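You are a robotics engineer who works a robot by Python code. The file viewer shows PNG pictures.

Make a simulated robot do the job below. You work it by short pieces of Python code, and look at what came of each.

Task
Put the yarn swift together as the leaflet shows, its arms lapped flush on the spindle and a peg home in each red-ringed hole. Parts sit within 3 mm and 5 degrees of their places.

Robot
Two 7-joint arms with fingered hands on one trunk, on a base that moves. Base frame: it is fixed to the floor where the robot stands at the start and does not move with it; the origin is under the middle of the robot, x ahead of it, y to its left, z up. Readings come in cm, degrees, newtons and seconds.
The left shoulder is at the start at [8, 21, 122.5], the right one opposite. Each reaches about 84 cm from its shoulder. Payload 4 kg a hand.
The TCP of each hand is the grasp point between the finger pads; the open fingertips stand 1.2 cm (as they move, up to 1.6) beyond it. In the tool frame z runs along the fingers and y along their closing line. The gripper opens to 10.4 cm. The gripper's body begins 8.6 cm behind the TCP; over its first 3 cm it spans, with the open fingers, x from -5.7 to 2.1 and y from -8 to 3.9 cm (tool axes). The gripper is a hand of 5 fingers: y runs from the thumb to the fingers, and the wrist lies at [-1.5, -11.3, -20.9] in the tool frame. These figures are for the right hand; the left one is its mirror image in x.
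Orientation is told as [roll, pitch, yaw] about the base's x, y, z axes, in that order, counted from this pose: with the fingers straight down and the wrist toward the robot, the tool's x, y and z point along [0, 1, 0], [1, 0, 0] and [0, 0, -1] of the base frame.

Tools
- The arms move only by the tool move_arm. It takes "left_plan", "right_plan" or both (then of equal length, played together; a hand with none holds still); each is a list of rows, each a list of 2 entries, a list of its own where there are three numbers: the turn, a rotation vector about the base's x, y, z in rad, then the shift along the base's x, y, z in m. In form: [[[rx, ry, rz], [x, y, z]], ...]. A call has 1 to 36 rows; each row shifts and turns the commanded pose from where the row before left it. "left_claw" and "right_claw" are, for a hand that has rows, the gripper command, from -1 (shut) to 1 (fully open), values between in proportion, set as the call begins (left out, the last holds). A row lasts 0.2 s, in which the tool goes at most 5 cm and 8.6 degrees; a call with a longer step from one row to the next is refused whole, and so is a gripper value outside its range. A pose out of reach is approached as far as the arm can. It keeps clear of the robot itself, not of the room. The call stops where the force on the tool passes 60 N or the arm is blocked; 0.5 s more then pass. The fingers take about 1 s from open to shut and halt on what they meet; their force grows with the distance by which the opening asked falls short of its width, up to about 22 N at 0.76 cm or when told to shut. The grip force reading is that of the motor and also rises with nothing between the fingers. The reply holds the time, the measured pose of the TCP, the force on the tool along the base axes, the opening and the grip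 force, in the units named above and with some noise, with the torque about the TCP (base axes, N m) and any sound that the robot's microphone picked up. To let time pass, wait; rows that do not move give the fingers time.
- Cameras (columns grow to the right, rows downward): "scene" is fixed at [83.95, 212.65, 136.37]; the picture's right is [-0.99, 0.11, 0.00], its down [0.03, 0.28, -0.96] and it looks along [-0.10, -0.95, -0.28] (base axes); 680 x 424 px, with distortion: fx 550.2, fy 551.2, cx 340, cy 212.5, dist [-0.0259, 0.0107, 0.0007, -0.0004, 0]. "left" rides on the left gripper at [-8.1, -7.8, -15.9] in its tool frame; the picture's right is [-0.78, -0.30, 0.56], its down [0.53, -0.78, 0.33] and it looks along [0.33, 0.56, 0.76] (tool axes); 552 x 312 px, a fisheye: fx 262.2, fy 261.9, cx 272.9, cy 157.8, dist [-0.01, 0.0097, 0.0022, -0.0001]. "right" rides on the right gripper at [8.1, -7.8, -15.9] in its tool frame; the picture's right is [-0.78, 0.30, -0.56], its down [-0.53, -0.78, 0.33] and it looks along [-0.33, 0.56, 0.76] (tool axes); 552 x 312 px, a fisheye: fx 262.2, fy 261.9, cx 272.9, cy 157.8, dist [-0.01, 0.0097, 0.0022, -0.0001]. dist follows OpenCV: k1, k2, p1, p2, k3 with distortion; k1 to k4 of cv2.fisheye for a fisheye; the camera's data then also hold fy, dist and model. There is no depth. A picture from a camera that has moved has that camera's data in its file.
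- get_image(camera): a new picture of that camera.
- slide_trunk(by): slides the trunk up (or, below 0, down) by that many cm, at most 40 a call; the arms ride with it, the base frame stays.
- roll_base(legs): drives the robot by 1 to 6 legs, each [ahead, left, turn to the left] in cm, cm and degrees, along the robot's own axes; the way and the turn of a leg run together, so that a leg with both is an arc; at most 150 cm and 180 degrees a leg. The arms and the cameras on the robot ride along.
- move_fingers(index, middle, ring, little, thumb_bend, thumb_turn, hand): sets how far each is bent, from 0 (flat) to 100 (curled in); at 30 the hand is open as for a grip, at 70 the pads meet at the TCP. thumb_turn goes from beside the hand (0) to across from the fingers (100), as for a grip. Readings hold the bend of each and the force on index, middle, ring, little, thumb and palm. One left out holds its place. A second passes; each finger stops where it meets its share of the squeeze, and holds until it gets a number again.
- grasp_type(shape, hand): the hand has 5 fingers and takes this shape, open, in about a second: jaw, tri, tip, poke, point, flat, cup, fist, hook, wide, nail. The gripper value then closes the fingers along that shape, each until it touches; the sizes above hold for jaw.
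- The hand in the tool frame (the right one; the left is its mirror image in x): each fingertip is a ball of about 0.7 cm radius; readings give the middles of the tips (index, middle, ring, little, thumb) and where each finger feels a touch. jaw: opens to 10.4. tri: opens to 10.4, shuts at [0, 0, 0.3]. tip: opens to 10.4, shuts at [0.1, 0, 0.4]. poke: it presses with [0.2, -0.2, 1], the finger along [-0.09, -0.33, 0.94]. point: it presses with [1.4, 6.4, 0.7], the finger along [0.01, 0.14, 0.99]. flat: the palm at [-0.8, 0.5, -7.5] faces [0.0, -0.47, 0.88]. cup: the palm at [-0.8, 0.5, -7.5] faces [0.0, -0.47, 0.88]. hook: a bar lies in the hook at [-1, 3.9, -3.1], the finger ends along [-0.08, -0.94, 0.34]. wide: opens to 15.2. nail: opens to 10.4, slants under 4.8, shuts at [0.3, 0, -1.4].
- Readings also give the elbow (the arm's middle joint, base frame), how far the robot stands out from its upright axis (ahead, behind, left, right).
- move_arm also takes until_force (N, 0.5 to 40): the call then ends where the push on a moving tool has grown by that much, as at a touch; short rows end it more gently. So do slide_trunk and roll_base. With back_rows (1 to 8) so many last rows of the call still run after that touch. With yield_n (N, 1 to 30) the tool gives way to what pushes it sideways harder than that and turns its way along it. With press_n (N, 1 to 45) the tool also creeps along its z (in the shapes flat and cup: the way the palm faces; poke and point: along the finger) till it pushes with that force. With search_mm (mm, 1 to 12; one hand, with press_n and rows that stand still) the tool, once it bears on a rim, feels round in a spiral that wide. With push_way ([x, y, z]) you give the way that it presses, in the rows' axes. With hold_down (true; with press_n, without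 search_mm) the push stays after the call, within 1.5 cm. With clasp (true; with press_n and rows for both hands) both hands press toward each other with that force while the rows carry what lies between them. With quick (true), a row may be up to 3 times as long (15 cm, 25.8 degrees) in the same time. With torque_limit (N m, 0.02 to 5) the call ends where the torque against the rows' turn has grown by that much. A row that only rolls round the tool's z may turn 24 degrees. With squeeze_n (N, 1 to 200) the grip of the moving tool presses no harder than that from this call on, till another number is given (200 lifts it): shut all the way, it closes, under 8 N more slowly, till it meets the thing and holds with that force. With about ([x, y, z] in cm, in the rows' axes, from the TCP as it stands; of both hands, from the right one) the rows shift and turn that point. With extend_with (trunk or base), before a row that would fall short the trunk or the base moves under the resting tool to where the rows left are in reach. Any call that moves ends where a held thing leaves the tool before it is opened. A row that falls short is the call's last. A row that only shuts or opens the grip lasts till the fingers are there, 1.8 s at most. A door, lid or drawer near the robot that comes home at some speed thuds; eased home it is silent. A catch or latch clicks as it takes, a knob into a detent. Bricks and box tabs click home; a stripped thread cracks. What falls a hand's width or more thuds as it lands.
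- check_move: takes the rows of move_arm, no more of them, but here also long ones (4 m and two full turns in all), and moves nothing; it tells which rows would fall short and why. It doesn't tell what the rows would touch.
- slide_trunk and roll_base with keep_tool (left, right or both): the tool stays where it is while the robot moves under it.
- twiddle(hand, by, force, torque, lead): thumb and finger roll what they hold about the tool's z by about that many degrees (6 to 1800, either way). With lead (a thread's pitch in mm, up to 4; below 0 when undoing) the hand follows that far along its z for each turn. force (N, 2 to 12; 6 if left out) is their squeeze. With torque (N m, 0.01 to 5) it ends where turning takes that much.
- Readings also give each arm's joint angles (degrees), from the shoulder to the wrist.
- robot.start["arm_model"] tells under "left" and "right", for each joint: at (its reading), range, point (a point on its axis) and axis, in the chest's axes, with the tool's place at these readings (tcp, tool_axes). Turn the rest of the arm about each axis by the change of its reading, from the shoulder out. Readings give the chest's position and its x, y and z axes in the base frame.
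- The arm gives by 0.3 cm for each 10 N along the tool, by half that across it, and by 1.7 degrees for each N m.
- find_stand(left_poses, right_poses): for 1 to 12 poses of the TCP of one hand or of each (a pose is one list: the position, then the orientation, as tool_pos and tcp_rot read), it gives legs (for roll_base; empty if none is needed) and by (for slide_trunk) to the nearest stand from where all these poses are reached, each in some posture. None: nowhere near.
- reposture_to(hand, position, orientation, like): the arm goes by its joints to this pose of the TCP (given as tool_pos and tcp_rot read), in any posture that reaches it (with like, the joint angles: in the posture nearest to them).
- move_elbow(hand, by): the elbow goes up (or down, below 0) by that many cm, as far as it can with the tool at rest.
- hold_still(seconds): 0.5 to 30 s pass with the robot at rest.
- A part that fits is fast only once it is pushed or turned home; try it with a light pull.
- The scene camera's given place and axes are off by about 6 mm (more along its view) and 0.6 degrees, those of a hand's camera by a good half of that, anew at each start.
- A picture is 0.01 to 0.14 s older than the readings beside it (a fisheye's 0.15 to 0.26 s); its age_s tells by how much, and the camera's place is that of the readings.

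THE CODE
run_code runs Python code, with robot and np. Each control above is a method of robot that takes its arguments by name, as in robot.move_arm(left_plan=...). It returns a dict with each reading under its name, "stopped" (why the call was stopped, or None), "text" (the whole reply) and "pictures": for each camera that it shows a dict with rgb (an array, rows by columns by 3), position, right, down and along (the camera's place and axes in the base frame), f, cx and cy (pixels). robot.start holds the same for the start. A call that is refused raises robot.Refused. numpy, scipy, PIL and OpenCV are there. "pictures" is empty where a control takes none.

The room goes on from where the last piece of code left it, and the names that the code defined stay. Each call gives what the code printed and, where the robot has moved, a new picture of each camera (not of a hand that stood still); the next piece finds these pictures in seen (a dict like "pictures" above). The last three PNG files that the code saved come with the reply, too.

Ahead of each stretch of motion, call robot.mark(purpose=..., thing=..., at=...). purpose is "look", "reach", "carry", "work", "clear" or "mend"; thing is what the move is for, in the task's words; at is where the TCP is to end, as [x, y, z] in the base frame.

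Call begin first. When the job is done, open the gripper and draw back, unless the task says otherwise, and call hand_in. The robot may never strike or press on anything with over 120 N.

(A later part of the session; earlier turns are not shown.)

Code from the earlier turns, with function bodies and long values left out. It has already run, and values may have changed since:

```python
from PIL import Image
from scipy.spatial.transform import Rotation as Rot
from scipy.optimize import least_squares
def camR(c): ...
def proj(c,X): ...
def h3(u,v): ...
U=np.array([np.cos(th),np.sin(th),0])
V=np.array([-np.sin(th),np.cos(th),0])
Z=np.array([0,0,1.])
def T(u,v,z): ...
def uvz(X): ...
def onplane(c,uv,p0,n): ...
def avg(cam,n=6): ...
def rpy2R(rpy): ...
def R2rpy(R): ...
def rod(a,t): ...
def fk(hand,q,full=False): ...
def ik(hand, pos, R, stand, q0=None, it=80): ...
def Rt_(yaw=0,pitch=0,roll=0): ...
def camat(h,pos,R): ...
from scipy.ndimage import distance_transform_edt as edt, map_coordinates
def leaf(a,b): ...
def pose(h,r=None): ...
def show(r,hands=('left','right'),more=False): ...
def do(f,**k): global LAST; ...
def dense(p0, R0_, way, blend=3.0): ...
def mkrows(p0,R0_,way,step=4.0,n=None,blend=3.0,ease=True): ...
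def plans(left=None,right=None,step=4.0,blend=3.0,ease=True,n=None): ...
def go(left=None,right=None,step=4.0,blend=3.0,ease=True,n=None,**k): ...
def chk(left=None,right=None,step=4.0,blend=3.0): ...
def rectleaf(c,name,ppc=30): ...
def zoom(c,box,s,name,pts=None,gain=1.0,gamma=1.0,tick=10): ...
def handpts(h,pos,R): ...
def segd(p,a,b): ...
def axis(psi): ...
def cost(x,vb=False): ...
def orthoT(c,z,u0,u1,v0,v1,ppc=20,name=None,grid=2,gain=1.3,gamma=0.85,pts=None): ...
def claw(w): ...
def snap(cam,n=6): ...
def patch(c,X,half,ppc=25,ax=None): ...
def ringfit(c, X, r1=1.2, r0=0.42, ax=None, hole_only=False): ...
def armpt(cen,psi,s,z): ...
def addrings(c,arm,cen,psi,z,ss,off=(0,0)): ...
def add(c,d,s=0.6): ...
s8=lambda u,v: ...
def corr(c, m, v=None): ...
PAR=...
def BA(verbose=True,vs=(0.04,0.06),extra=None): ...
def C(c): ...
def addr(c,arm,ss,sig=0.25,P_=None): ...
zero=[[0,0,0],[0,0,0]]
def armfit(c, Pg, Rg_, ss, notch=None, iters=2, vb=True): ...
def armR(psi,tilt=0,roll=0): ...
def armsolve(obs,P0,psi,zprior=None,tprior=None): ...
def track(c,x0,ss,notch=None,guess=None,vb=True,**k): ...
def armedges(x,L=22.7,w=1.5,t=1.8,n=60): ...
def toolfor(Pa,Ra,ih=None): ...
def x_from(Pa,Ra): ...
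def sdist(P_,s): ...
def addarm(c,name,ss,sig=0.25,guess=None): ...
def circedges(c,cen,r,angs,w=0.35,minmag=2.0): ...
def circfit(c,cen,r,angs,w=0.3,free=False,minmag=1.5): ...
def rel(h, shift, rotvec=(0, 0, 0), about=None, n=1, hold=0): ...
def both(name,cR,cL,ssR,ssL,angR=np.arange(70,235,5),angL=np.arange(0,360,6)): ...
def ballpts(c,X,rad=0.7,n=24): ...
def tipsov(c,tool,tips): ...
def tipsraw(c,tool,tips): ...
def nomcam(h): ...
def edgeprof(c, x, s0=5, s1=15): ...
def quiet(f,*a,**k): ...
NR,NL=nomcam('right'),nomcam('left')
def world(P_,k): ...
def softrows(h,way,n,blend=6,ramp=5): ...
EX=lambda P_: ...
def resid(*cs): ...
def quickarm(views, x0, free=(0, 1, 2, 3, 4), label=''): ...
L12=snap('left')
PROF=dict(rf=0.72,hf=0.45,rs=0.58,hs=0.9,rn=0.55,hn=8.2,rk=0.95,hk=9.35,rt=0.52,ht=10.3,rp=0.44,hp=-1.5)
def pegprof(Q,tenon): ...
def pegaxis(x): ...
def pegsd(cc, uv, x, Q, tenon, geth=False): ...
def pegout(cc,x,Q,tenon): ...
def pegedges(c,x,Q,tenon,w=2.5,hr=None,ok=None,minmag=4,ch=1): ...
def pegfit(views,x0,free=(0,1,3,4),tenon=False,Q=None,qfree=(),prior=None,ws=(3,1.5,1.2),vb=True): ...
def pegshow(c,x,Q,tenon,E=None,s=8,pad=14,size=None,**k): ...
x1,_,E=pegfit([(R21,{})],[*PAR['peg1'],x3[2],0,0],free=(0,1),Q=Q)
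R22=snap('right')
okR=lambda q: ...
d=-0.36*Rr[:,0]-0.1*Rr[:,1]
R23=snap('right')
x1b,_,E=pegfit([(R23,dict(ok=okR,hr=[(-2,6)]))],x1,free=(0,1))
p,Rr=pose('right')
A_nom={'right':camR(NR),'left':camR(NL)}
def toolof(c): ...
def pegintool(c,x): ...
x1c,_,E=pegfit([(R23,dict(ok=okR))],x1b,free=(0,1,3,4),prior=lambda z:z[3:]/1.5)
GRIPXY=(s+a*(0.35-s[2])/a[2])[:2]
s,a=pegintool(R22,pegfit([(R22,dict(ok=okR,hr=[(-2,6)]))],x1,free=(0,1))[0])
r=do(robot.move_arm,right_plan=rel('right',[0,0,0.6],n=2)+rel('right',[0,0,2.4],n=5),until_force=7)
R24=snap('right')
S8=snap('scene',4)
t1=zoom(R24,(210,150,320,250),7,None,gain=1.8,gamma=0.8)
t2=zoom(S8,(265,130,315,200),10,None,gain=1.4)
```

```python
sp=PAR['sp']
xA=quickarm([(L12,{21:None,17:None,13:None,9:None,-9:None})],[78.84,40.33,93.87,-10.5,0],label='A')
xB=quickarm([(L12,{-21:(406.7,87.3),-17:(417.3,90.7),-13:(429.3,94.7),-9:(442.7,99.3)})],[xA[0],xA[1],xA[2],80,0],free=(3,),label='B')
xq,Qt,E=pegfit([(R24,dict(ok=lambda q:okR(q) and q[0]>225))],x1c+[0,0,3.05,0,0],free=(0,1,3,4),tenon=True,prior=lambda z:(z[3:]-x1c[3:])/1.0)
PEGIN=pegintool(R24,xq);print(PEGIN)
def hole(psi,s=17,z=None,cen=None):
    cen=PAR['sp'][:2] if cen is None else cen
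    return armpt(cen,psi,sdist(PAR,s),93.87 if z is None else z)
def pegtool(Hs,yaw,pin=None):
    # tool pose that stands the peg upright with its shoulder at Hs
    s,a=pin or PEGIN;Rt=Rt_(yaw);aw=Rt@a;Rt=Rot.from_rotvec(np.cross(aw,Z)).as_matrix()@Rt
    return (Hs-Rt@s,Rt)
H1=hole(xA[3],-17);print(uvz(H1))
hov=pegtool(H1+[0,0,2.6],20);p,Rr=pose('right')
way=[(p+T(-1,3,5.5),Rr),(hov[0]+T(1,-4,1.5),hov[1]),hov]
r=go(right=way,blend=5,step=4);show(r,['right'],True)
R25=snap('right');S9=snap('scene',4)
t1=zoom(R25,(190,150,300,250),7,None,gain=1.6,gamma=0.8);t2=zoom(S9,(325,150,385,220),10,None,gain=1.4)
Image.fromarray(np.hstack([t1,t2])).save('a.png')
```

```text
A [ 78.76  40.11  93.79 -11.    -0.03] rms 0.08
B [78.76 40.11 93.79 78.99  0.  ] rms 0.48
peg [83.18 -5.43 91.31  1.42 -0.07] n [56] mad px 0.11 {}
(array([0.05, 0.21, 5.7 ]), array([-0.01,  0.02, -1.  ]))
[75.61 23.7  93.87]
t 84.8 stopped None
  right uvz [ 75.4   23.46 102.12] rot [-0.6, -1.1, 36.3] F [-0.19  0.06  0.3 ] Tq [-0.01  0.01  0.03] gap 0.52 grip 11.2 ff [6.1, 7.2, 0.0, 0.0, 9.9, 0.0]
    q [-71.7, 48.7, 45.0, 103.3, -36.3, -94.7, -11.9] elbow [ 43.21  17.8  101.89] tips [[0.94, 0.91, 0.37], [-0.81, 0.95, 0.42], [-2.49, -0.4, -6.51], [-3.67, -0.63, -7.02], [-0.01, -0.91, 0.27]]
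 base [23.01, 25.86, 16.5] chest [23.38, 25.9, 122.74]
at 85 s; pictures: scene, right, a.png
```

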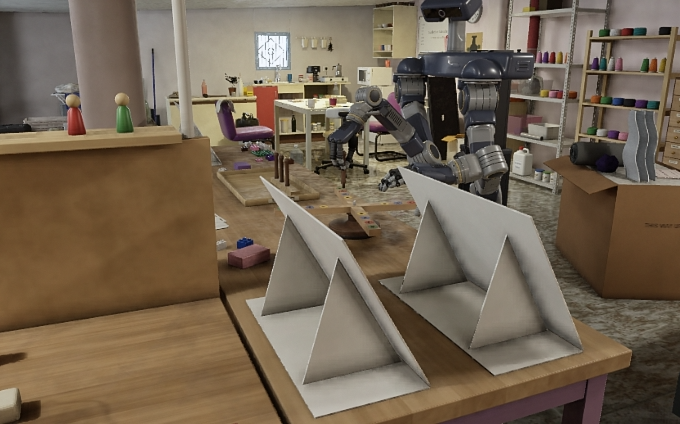

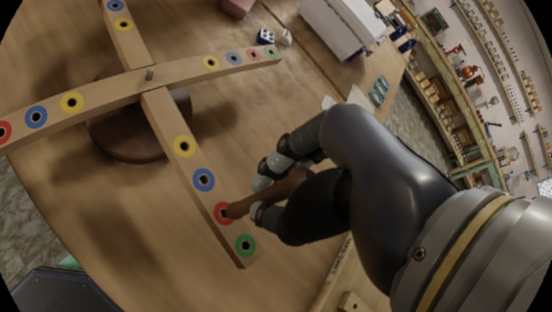

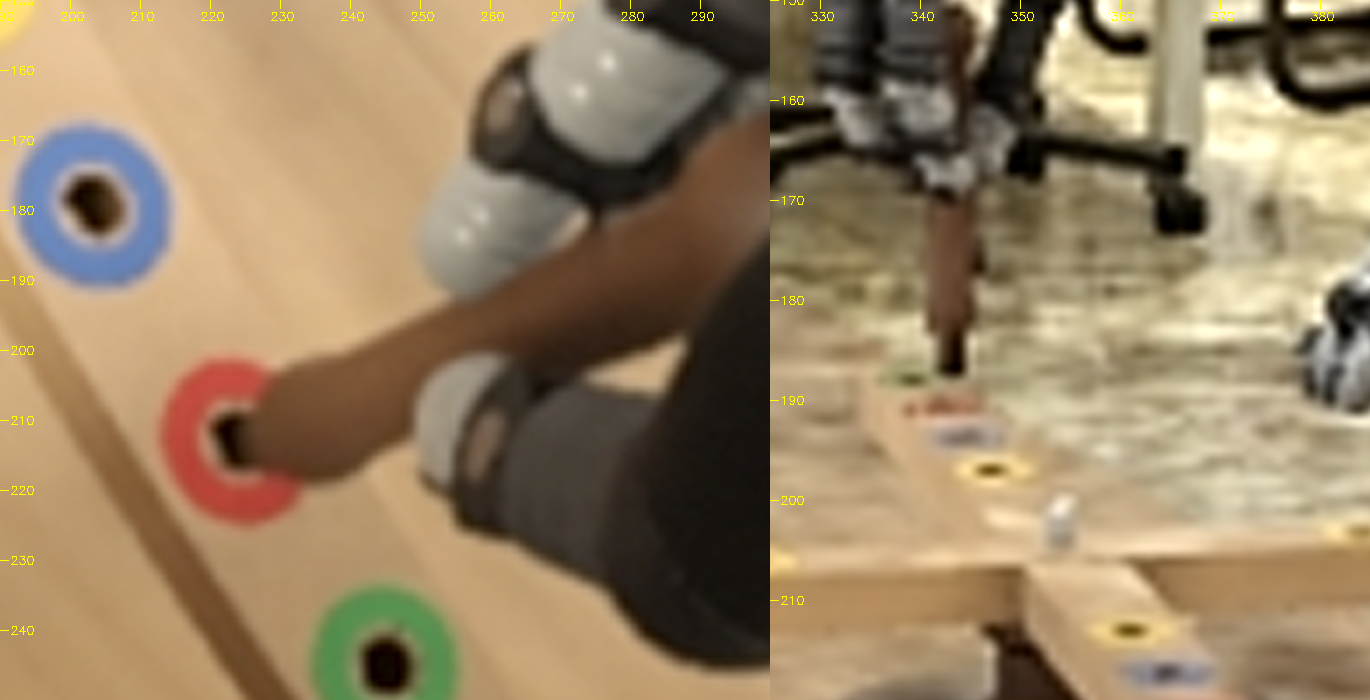

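```python
def crossfit(c,x0,keys=None,vb=True,tilt=False,resmax=3.5,handmask=True):
    # x=(u,v,z,psiA,psiB[,tiltA,tiltB]); uses every ring that fits cleanly
    x=np.r_[x0,0,0][:7].astype(float);cc=C(c)
    def pt(x,k):
        psi,tl=(x[3],x[5]) if k[0]=='A' else (x[4],x[6]);return T(*x[:3])+armR(psi,tl)[:,0]*sdist(PAR,k[1])
    keys=keys or [(a,s) for a in 'AB' for s in(21,17,13,9,-9,-13,-17,-21)]
    for it in range(2):
        obs=[]
        for k in keys:
            X0=pt(x,k);uv0=proj(cc,X0+1.3*np.array([U,-U,V,-V]))
            if uv0.min()<1 or uv0[:,0].max()>550 or uv0[:,1].max()>310 or np.hypot(*(uv0-[273,158]).T).max()>290: continue
            uv,X,rr,res=ringfit(cc,X0)
            if res<resmax and 1.1<rr<1.32 and np.linalg.norm(X-X0)<(1.0 if it==0 else 0.35):
                px=cc['rgb'][int(round(uv[1])),int(round(uv[0]))].astype(float);ring=proj(cc,X+0.9*np.array([U,-U,V,-V])).round().astype(int)
                if px.sum()<0.85*np.mean([cc['rgb'][q[1],q[0]].astype(float).sum() for q in ring]): obs.append((k,uv))
        def f(y): return np.r_[np.concatenate([proj(cc,pt(y,k))-uv for k,uv in obs])/0.15,(y[2]-93.87)/0.3,(y[4]-y[3]-90)/1.5,y[5:]/(2 if tilt else 0.2)]
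        o=least_squares(f,x,loss='soft_l1');x=o.x
    if vb: print('cross',x,'n',[k[0]+str(k[1]) for k,_ in obs],'rms',(0.15*np.sqrt(np.mean(o.fun[:-4]**2))).round(2))
    return x,(lambda k:pt(x,k))
xc,pt=crossfit(R25,[78.8,40.25,93.87,-11,79])
def pegworld(c,pin):
    p,Rr=toolof(c);s=uvz(p+Rr@pin[0]);a=uvz(Rr@pin[1]);return np.r_[s,np.degrees(a[0]/a[2]),np.degrees(a[1]/a[2])]
x0=pegworld(R25,PEGIN);print(x0)
okP=lambda q:okR(q) and q[0]>232
xp,_,E=pegfit([(R25,dict(ok=okP))],x0,tenon=True,prior=lambda z:(z[3:]-x0[3:])/0.7)
tip=T(*xp[:3])+pegaxis(xp)*PROF['hp'];Hh=pt(('A',-17));print('hole',uvz(Hh),'tip',uvz(tip),'off',uvz(Hh-tip))
t1=zoom(R25,(205,180,275,240),10,None,np.r_[pegout(C(R25),xp,PROF,True)[0],[proj(C(R25),Hh)]],gain=1.6,gamma=0.8)
t2=zoom(S9,(328,165,363,200),17.15,None,np.r_[pegout(C(S9),xp,PROF,True)[0],proj(C(S9),[pt(('A',s)) for s in(-9,-13,-17,-21)])],gain=1.4)
Image.fromarray(np.hstack([t1[:600],t2[:600]])).save('a.png')
```

```text
cross [ 78.93  40.37  93.94 -10.75  78.77  -0.06   0.06] n ['A9', 'A-9', 'A-13', 'A-21', 'B13', 'B9', 'B-9', 'B-13', 'B-17'] rms 0.12
[75.6  23.64 96.41  0.08  0.3 ]
peg [75.57 23.65 96.41 -0.01  0.33] n [53] mad px 0.1 {}
hole [75.77 23.72 93.96] tip [75.57 23.64 94.91] off [ 0.2   0.08 -0.95]
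at 85 s; pictures: a.png
```

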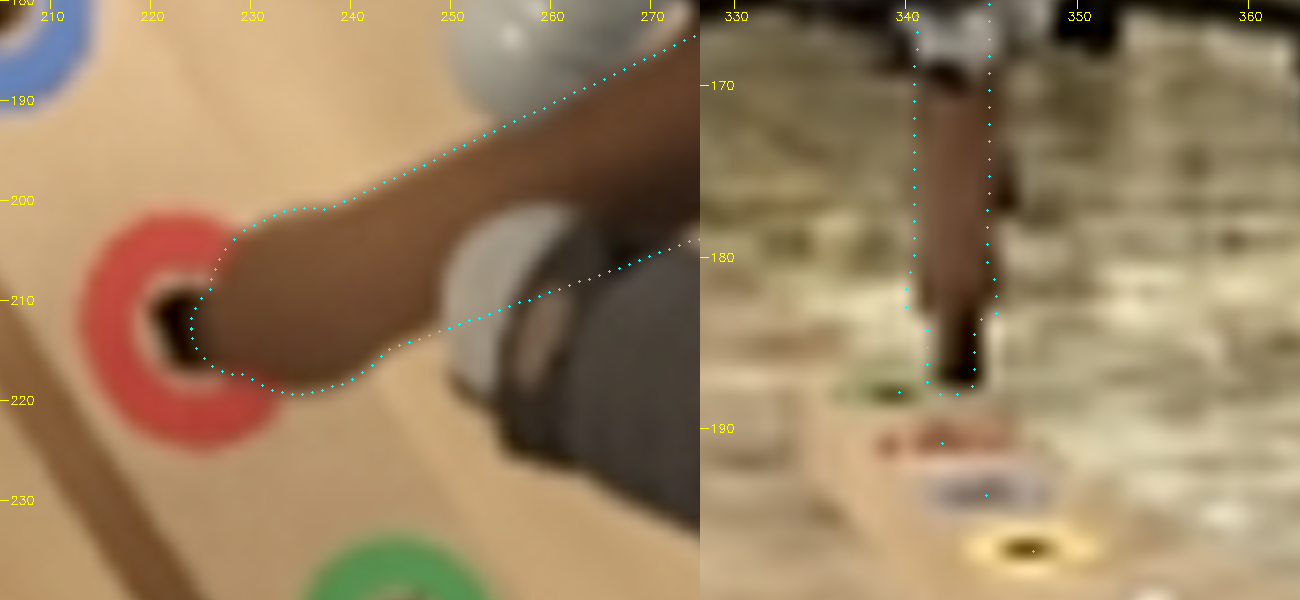

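```python
def darkcen(c,uv,hw=(2.6,1.3)):
    g=c['rgb'].astype(float).mean(2);uv=np.array(uv,float)
    for it in range(4):
        xs=np.arange(-hw[0],hw[0]+.01,.1);ys=np.arange(-hw[1],hw[1]+.01,.1);X,Y=np.meshgrid(xs,ys)
        I=map_coordinates(g,[uv[1]+Y,uv[0]+X],order=1);w=np.maximum(0,(I.min()+0.55*(np.percentile(I,85)-I.min()))-I)
        uv=uv+[(w*X).sum()/w.sum(),(w*Y).sum()/w.sum()]
    return uv
def sceneoff(S,pt,xp,keys,rows=(0.8,3.8),vb=True):
    # sideways offset (px) of the real peg and the real holes against the model, in the scene picture
    cc=C(S);dh=np.array([darkcen(S,proj(cc,pt(k)))-proj(cc,pt(k)) for k in keys])
    g=S['rgb'][...,1].astype(float);dp=[]
    for h in np.r_[np.arange(-1.2,-0.3,0.2),np.arange(*rows,0.3)]:
        q=proj(cc,T(*xp[:3])+pegaxis(xp)*h);xs=np.arange(-5,5.01,0.1);pr=map_coordinates(g,[np.full_like(xs,q[1]),q[0]+xs],order=1);gr=(pr[10:]-pr[:-10]);xx=xs[5:-5]
        L=(xx<0)&(xx>-3.6);Rr=(xx>0)&(xx<3.6);wl=np.maximum(0,-gr[L]+0.5*gr[L].min());wr=np.maximum(0,gr[Rr]-0.5*gr[Rr].max())
        if wl.sum()>0 and wr.sum()>0: dp.append((np.average(xx[L],weights=wl)+np.average(xx[Rr],weights=wr))/2)
    dp=np.array(dp);Hh=T(*xp[:3]);dist=np.linalg.norm(Hh-cc['position']);e=(np.median(dp)-np.median(dh[:,0]))*dist/cc['f']
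    d=Hh-cc['position'];rt=np.cross(d,Z);rt/=np.linalg.norm(rt)
    if vb: print('holes',dh[:,0],'peg',dp,'=> peg is',round(e,2),'cm farther along',uvz(rt))
    return e,rt
sceneoff(S9,pt,xp,[('A',-21),('A',-9),('A',9),('A',13)])
r=do(robot.move_arm,right_plan=rel('right',T(0.3,0.04,-0.65),n=2));show(r,['right'])
def measure(key,xc,pin,keysS,show_=True,rows=(0.8,3.8)):
    global Rm,Sm
    Rm=snap('right');Sm=snap('scene',5)
    xc,pt=crossfit(Rm,xc[:5]);x0=pegworld(Rm,pin)
    xp,_,E=pegfit([(Rm,dict(ok=okP))],x0,tenon=True,prior=lambda z:(z[3:]-x0[3:])/0.7)
    tip=T(*xp[:3])+pegaxis(xp)*PROF['hp'];Hh=pt(key);print('hole',uvz(Hh),'tip',uvz(tip),'off',uvz(Hh-tip))
    if keysS: sceneoff(Sm,pt,xp,keysS,rows)
    q=proj(C(Sm),Hh)
    t1=zoom(Rm,(205,180,275,240),10,None,np.r_[pegout(C(Rm),xp,PROF,True)[0][::2],[proj(C(Rm),Hh)]],gain=1.6,gamma=0.8)
    t2=zoom(Sm,(q[0]-17,q[1]-25,q[0]+18,q[1]+10),17.15,None,np.r_[pegout(C(Sm),xp,PROF,True)[0][::2],[q]],gain=1.4)
    Image.fromarray(np.hstack([t1[:600],t2[:600]])).save('a.png')
    return xc,pt,xp,Hh-tip
xc,pt,xp,off=measure(('A',-17),xc,PEGIN,[('A',-9),('A',9),('A',13)])
```

```text
holes [ 3.69 -0.37 -0.35 -0.29] peg [0.53 0.54 0.54 0.53 0.51 0.43 0.44 0.45 0.38 0.86 0.3  0.66 0.81 0.49 0.38] => peg is 0.26 cm farther along [-0.92  0.38  0.  ]
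t 85.7 stopped None
  right uvz [ 75.62  23.65 101.46] rot [-0.6, -1.1, 36.3] F [-0.77  0.23 -0.2 ] Tq [-0.   -0.05  0.  ] gap 0.52 grip 10.6 ff [6.1, 7.2, 0.1, 0.0, 9.9, 0.0]
cross [ 79.04  40.25  93.95 -10.87  78.71   0.02  -0.08] n ['A9', 'A-9', 'A-13', 'A-21', 'B13', 'B9', 'B-9', 'B-13', 'B-17', 'B-21'] rms 0.16
peg [75.94 23.68 95.71 -0.07  0.24] n [53] mad px 0.13 {}
hole [75.85 23.61 93.94] tip [75.94 23.67 94.21] off [-0.09 -0.06 -0.27]
holes [0.07 0.27 0.42] peg [0.64 0.72 0.44 0.71 0.67 0.46 0.49 0.54 0.79 0.88 0.74 0.99 1.03 1.03 0.91] => peg is 0.14 cm farther along [-0.92  0.38  0.  ]
at 86 s; pictures: scene, right, a.png
```

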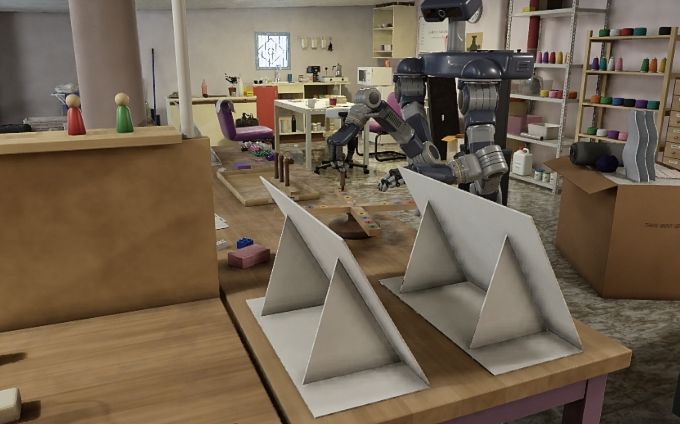

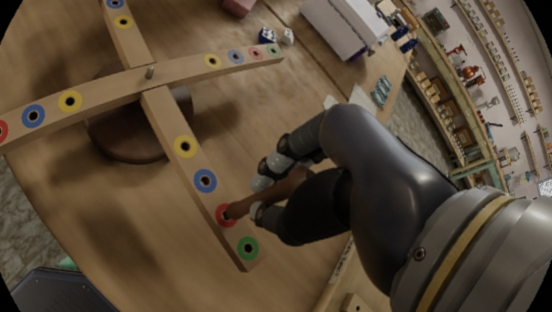

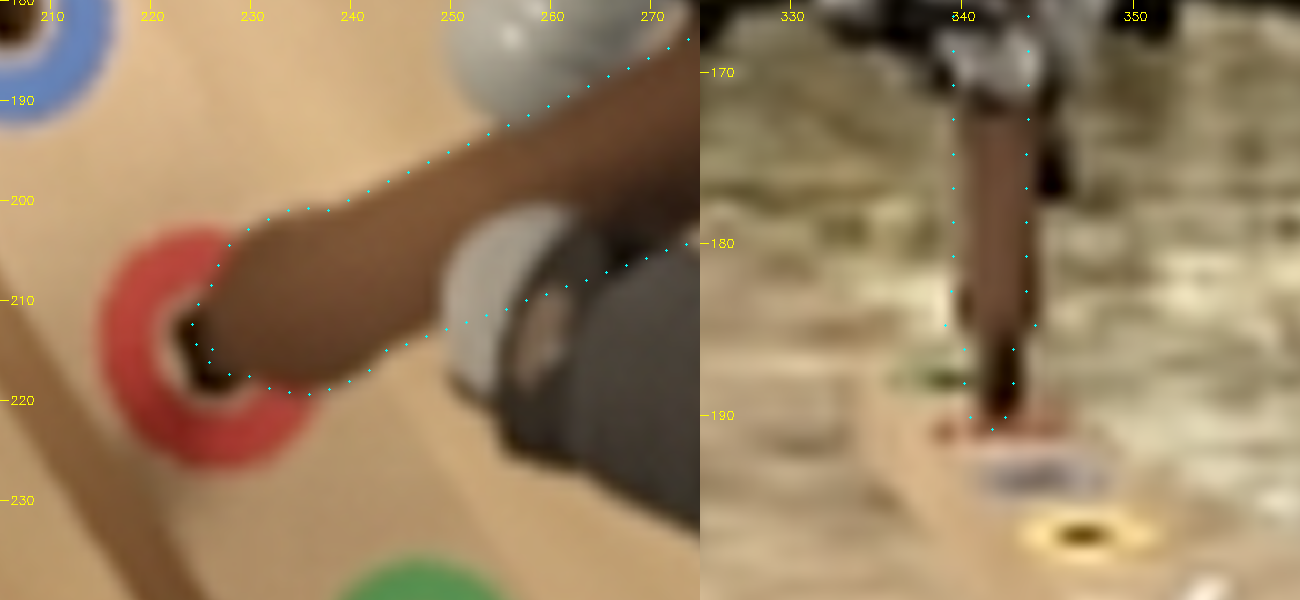

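```python
robot.mark(purpose='carry',thing='the first peg, into its red-ringed hole',at=list((pose('right')[0]+[0,0,-1.9]).round(1)))
rows=rel('right',T(-0.02,-0.1,-0.05))+rel('right',[0,0,-1.85],n=9)
r=do(robot.move_arm,right_plan=rows,until_force=2.2);show(r,['right'],True)
print([l for l in r['text'].split('\n') if 'sound' in l or 'hear' in l or 'click' in l])
def check(key,xc,pin,hr=None):
    global Rm,Sm,Lm
    Rm=snap('right');Sm=snap('scene',5)
    xc,pt=crossfit(Rm,xc[:5],tilt=True);x0=pegworld(Rm,pin)
    xp,_,E=pegfit([(Rm,dict(ok=okP))],x0,free=(0,1,3,4),tenon=False,prior=lambda z:(z[3:]-x0[3:])/1.5)
    Hh=pt(key);print('hole',uvz(Hh),'shoulder',xp[:3],'off',uvz(Hh)-xp[:3]);q=proj(C(Sm),Hh)
    t1=zoom(Rm,(205,180,275,240),10,None,None,gain=1.6,gamma=0.8)
    t2=zoom(Sm,(q[0]-17,q[1]-25,q[0]+18,q[1]+10),17.15,None,None,gain=1.4)
    Image.fromarray(np.hstack([t1[:600],t2[:600]])).save('a.png');return xc,pt,xp
xc2,pt,xp=check(('A',-17),xc,PEGIN)
```

```text
t 88.1 stopped None
  right uvz [75.63 23.47 99.53] rot [-0.6, -1.1, 36.3] F [ 0.23 -0.28  0.8 ] Tq [ 0.02  0.02 -0.01] gap 0.58 grip 11.3 ff [5.6, 7.3, 0.0, 0.0, 10.6, 0.1]
    q [-72.5, 44.7, 46.7, 102.5, -33.5, -91.1, -10.2] elbow [ 42.13  16.52 100.09] tips [[0.94, 0.91, 0.37], [-0.9, 0.98, 0.45], [-2.51, -0.42, -6.58], [-3.67, -0.63, -7.02], [-0.01, -0.91, 0.27]]
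 base [23.01, 25.86, 16.5] chest [23.38, 25.89, 122.74]
[]
cross [ 78.94  40.17  93.86 -10.92  78.79  -0.05   0.05] n ['A9', 'A-9', 'A-13', 'A-21', 'B13', 'B9', 'B-9', 'B-13', 'B-17', 'B-21'] rms 0.16
peg [76.06 23.45 93.81  0.19  1.06] n [38] mad px 0.1 {}
hole [75.73 23.54 93.88] shoulder [76.06 23.45 93.81] off [-0.34  0.09  0.07]
at 88 s; pictures: scene, right, a.png
```

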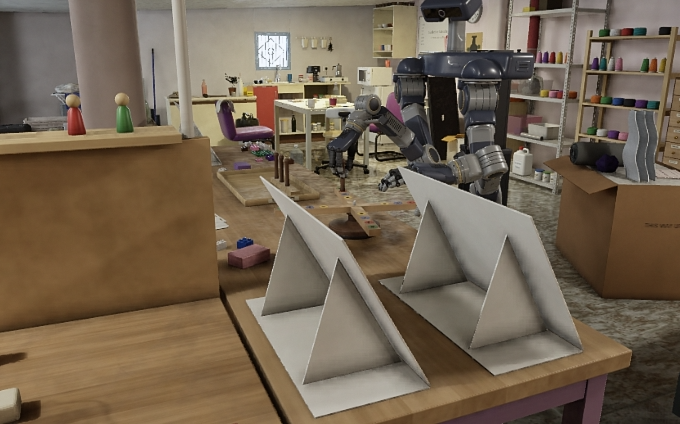

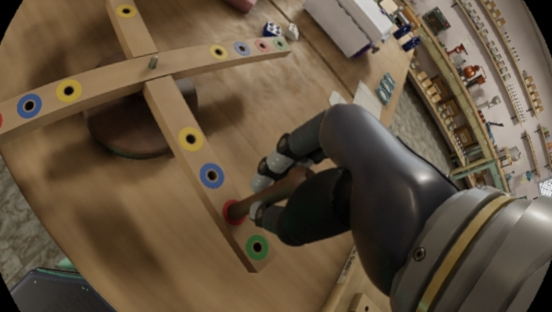

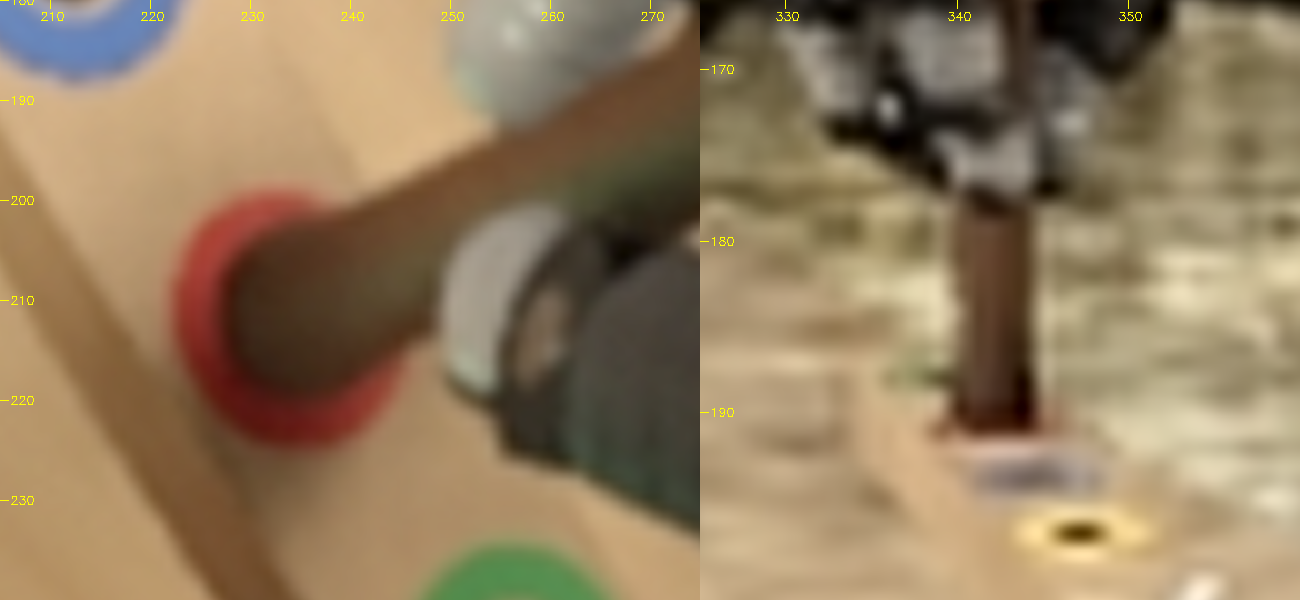

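```python
Ra_=Rm;Sa_=Sm
robot.mark(purpose='work',thing='the first peg, pressed home',at=list((pose('right')[0]+[0,0,-0.4]).round(1)))
r=do(robot.move_arm,right_plan=rel('right',[0,0,-0.45],n=4,hold=2),until_force=3);show(r,['right'],True);print(r.get('right_mean force'))
print([l for l in r['text'].split('\n') if 'sound' in l or 'hear' in l or 'click' in l])
xc3,pt,xp=check(('A',-17),xc,PEGIN)
t1=zoom(Ra_,(212,190,256,232),15,None,None,gain=2.2,gamma=0.8);t2=zoom(Rm,(212,190,256,232),15,None,None,gain=2.2,gamma=0.8)
Image.fromarray(np.hstack([t1,t2])).save('b.png')
```

```text
t 89.5 stopped None
  right uvz [75.54 23.35 99.09] rot [-0.6, -1.1, 36.3] F [-0.31 -0.33  0.3 ] Tq [-0.02  0.02 -0.04] gap 0.58 grip 11.1 ff [5.7, 7.4, 0.0, 0.0, 10.7, 0.0]
    q [-72.8, 43.9, 47.0, 102.6, -33.0, -90.6, -9.8] elbow [ 42.28  16.52 100.1 ] tips [[0.94, 0.91, 0.37], [-0.91, 1.0, 0.32], [-2.51, -0.42, -6.58], [-3.67, -0.63, -7.02], [-0.01, -0.91, 0.27]]
 base [23.01, 25.86, 16.5] chest [23.38, 25.88, 122.74]
[0.07, 0.12, 0.13]
[]
cross [ 79.    40.12  93.96 -10.8   78.86   1.59  -0.1 ] n ['A-9', 'A-13', 'A-21', 'B13', 'B9', 'B-9', 'B-13', 'B-17', 'B-21'] rms 0.16
peg [76.22 23.36 93.34  0.48 -0.25] n [41] mad px 0.13 {}
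hole [75.83 23.49 93.49] shoulder [76.22 23.36 93.34] off [-0.39  0.13  0.15]
at 90 s; pictures: scene, right, a.png, b.png
```

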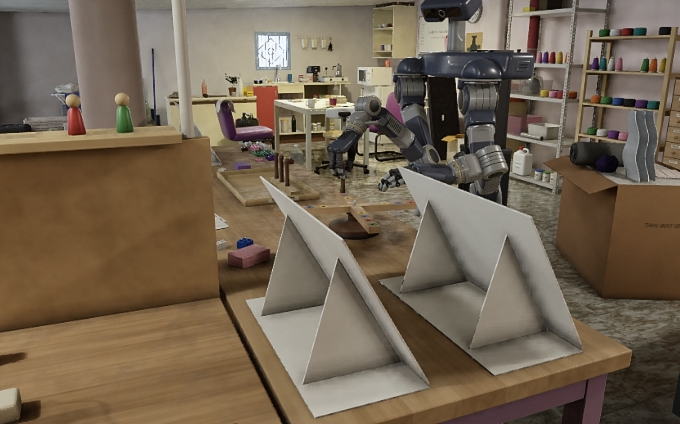

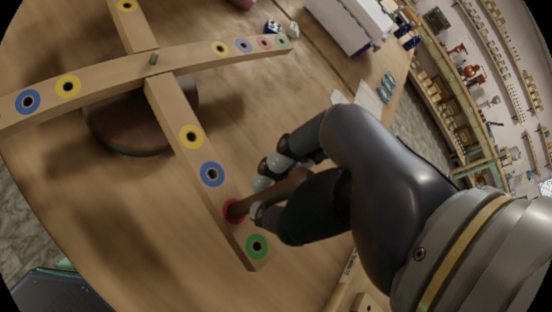

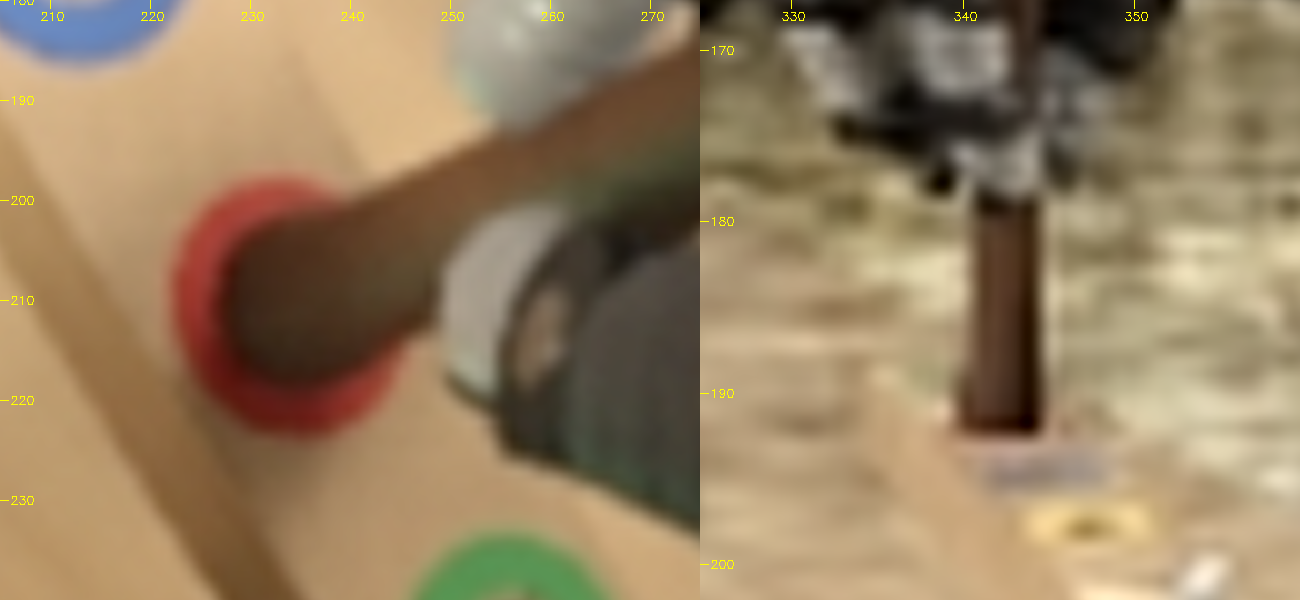

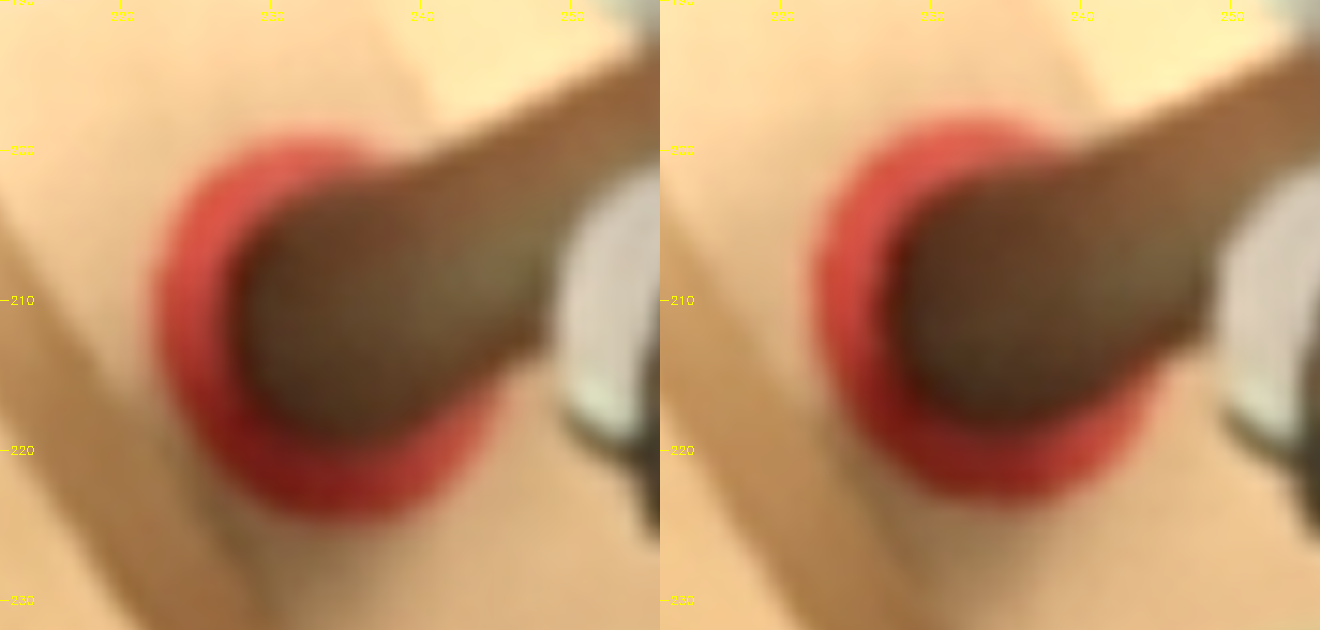

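```python
def gapfit(c,Hh,x0,ok=okP,chs=(0,),bias=None):
    # peg held on the hole's axis; solves the height of its shoulder and its lean
    x=np.array(x0,float);h=uvz(Hh);cc=C(c)
    for w in(2,1.3,1.2):
        E=np.vstack([pegedges(c,x,PROF,False,w,ok=ok,ch=ch) for ch in chs])
        def mk(y):
            z=np.r_[h[:2],h[2]+y[0],y[1:3]];z[:2]+=np.radians(y[1:3])*(y[0]+0.7);return z
        f=lambda y:np.r_[(pegsd(cc,E,mk(y),PROF,False)-y[3])/0.25,y[1:3]/1.5,y[3]/0.5]
        o=least_squares(f,[x[2]-h[2],x[3],x[4],0],loss='cauchy');x=mk(o.x)
    sd=np.sqrt(np.diag(np.linalg.inv(o.jac.T@o.jac)))
    print('gap %.2f +- %.2f lean'%(o.x[0],sd[0]),o.x[1:3],'edge bias %.2f'%o.x[3],'n',len(E),'mad',(0.25*np.median(np.abs(o.fun))).round(2));return x,E
ok2=lambda q:okR(q)
tiles=[]
for c in(Ra_,Rm):
    xc_,pt_=crossfit(c,xc[:5],tilt=True,vb=False);Hh=pt_(('A',-17))
    x,E=gapfit(c,Hh,np.r_[uvz(Hh)+[0,0,0.15],0,0],ok2)
    t=np.linspace(0,2*np.pi,40);ring=proj(C(c),Hh+1.22*(np.cos(t)[:,None]*U+np.sin(t)[:,None]*V))
    x0_=np.r_[uvz(Hh),x[3:]]
    tiles.append(zoom(c,(212,190,256,232),15,None,np.r_[ring,pegout(C(c),x0_,PROF,False)[0]],gain=2.2,gamma=0.8))
Image.fromarray(np.hstack(tiles)).save('b.png')
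xr,E=gapfit(R23,T(*x1b[:3]),x1b,ok2)
```

```text
gap 0.15 +- 0.05 lean [0.08 1.15] edge bias -0.00 n 67 mad 0.12
gap 0.06 +- 0.04 lean [-0.07  0.07] edge bias -0.09 n 70 mad 0.17
gap -0.01 +- 0.04 lean [-0.24  0.35] edge bias -0.06 n 60 mad 0.09
at 90 s; pictures: b.png
```

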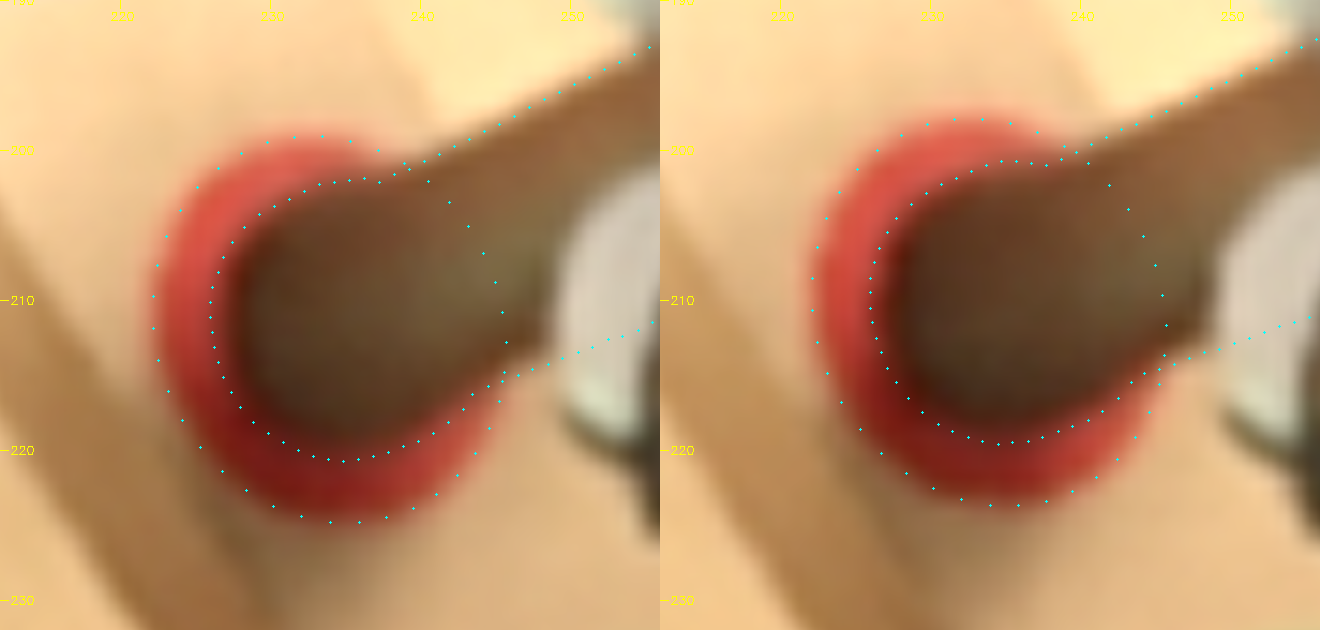

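```python
def crank(hubvec,deg,n,dz=0.0):
    # hubvec: from the hub to the held peg
    w=np.ones(n);k=min(4,n//2)
    for i in range(k): w[i]=w[-1-i]=np.sin(np.pi/2*(i+0.7)/(k+0.7))**1.3
    a=np.radians(deg)*np.r_[0,np.cumsum(w)]/w.sum();pp=np.array([rod(Z,t)@hubvec for t in a]);pp[1:,2]+=dz*0.6;pp[2:,2]+=dz*0.4
    return [[[0,0,0],[float(x) for x in d/100]] for d in np.diff(pp,axis=0)],pp[-1]-pp[0]
hv=(pt(('A',-17))-T(*xc3[:3]))*[1,1,0];az=np.degrees(np.arctan2(uvz(hv)[1],uvz(hv)[0]))%360;print(az,np.linalg.norm(hv))
rows,dd=crank(hv,225-az,10,0.4)
robot.mark(purpose='work',thing='the swift, turned to bring the next red-ringed hole within reach',at=list((pose('right')[0]+dd).round(1)))
r=do(robot.move_arm,right_plan=rows);show(r,['right'],True)
xc=xc3.copy();xc[3:5]+=225-az
xc4,pt,xp=check(('A',-17),xc,PEGIN)
x,E=gapfit(Rm,pt(('A',-17)),np.r_[uvz(pt(('A',-17)))+[0,0,0.1],0,0],ok2)
```

```text
259.1970942456477 16.934369737344472
t 91.8 stopped None
  right uvz [66.73 28.11 99.43] rot [-0.6, -1.1, 36.3] F [-0.03 -0.1   0.6 ] Tq [-0.   -0.01  0.  ] gap 0.47 grip 11.1 ff [6.0, 8.2, 0.1, 0.0, 9.9, 0.1]
    q [-88.6, 39.1, 43.4, 109.0, -40.4, -95.2, 3.8] elbow [36.52 14.84 98.68] tips [[0.94, 0.91, 0.37], [-0.83, 0.92, 0.39], [-2.51, -0.42, -6.58], [-3.67, -0.63, -7.02], [-0.01, -0.91, 0.27]]
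 base [23.01, 25.86, 16.5] chest [23.35, 25.89, 122.78]
cross [ 78.77  40.48  93.91 -43.99  47.17   0.47  -0.01] n ['A9', 'A-9', 'A-13', 'A-21', 'B21', 'B17', 'B13', 'B9', 'B-9', 'B-13', 'B-17'] rms 0.2
peg [67.34 28.12 93.7  -0.01 -0.28] n [30] mad px 0.07 {}
hole [67.01 28.29 93.77] shoulder [67.34 28.12 93.7 ] off [-0.33  0.17  0.07]
gap 0.28 +- 0.09 lean [-8.85  2.56] edge bias -0.33 n 57 mad 0.09
at 92 s; pictures: scene, right, a.png
```

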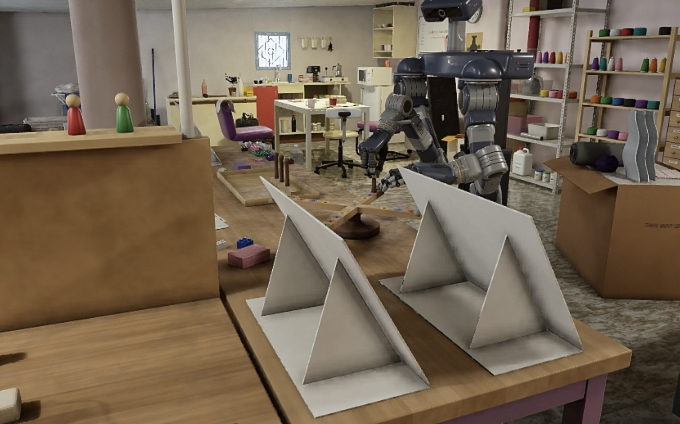

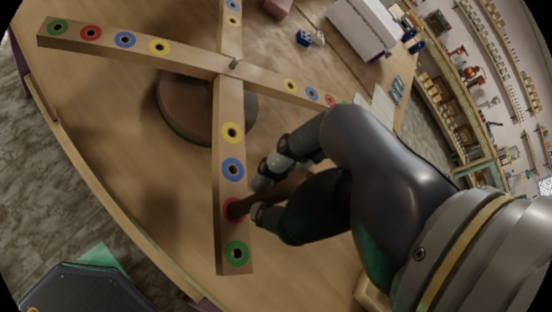

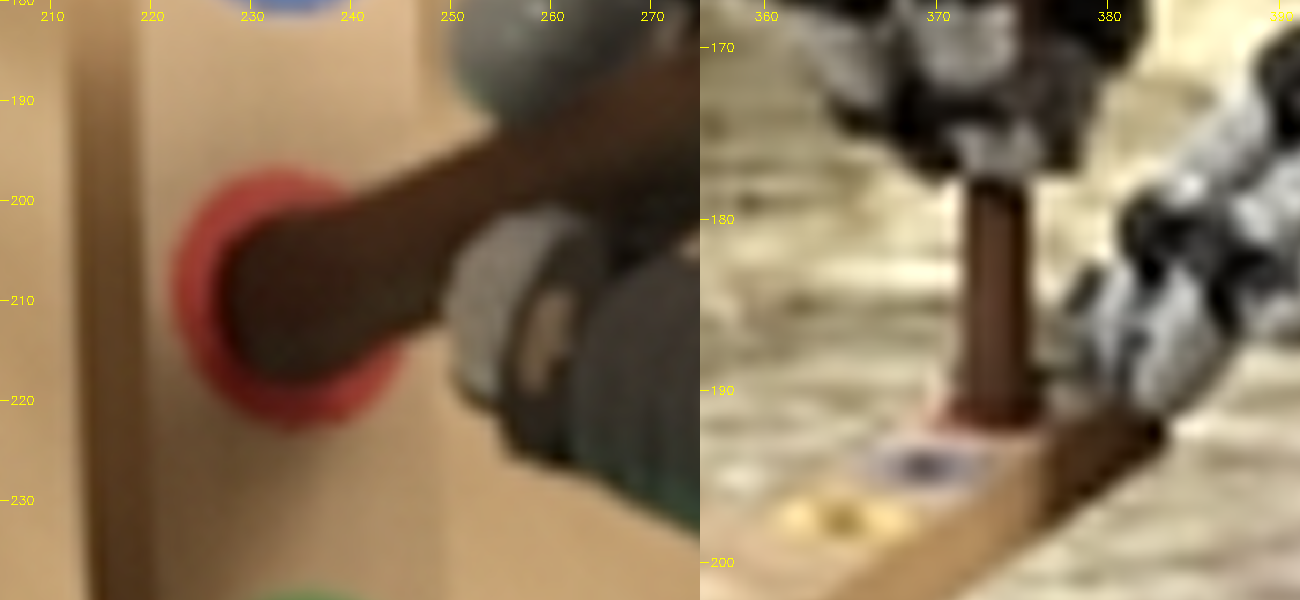

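```python
def release_and_go(nxt,label,nlabel):
    global Rh,Lh
    p,Rr=pose('right')
    robot.mark(purpose='clear',thing=label,at=list((p+[0,0,7.5]).round(1)))
    r=do(robot.move_arm,right_plan=[zero],right_claw=claw(4.4));show(r,['right'],True)
    if max(r['right_finger forces'])>1.0 or r['right_finger_gap']<3.2: print('not free');return
    pg=PAR[nxt];Rg=Rt_(10);tg=T(pg[0],pg[1],101.3)-Rg@np.r_[GRIPXY,0]*[1,1,0]
    way=[(p+[0,0,8.5],Rr),(tg+T(-3,8,5),Rg),(tg,Rg)]
    robot.mark(purpose='reach',thing=nlabel,at=list((tg*[1,1,0]+[0,0,94.1]).round(1)))
    r=go(right=way,blend=2.2,step=4.3);show(r,['right'],True)
    Rh=snap('right');Lh=snap('left')
    x,_,E=pegfit([(Rh,{})],[*pg,88.28,0,0],free=(0,1));s,a=pegintool(Rh,x);print('in tool',s)
    Image.fromarray(np.hstack([pegshow(Rh,x,PROF,False),zoom(Lh,(300,0,552,252),639/252,None)[:639,:639]])).save('a.png')
    return x
x2=release_and_go('peg2','the first peg','the second peg')
```

```text
t 93.4 stopped None
  right uvz [66.75 28.1  99.44] rot [-0.6, -1.1, 36.3] F [-0.37 -0.2   0.2 ] Tq [ 0.03 -0.02 -0.01] gap 4.18 grip 0.1 ff [0.1, 0.1, 0.0, 0.1, 0.1, 0.1]
    q [-88.5, 39.2, 43.4, 109.0, -40.4, -95.3, 3.7] elbow [36.52 14.84 98.68] tips [[0.87, 2.88, 0.37], [-0.84, 2.85, 0.4], [-2.47, -0.72, -5.59], [-3.58, -0.78, -6.19], [0.09, -3.05, 0.37]]
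 base [23.01, 25.86, 16.5] chest [23.35, 25.88, 122.78]
t 97.0 stopped None
  right uvz [ 82.91 -12.7  101.13] rot [-0.1, -0.4, 26.4] F [-0.08  0.44 -0.5 ] Tq [ 0.02  0.03 -0.01] gap 4.2 grip 0.0 ff [0.1, 0.0, 0.0, 0.0, 0.1, 0.1]
    q [-23.8, 67.9, 70.3, 97.8, -32.6, -98.6, -66.4] elbow [ 62.37  10.02 110.85] tips [[0.87, 2.88, 0.37], [-0.84, 2.85, 0.4], [-2.46, -0.67, -5.6], [-3.58, -0.78, -6.19], [0.09, -3.05, 0.37]]
 base [23.01, 25.86, 16.5] chest [23.68, 25.82, 122.66]
peg [ 83.23 -12.37  88.28   0.     0.  ] n [130] mad px 0.18 {}
in tool [ 0.29  0.35 12.93]
at 97 s; pictures: scene, right, a.png
```

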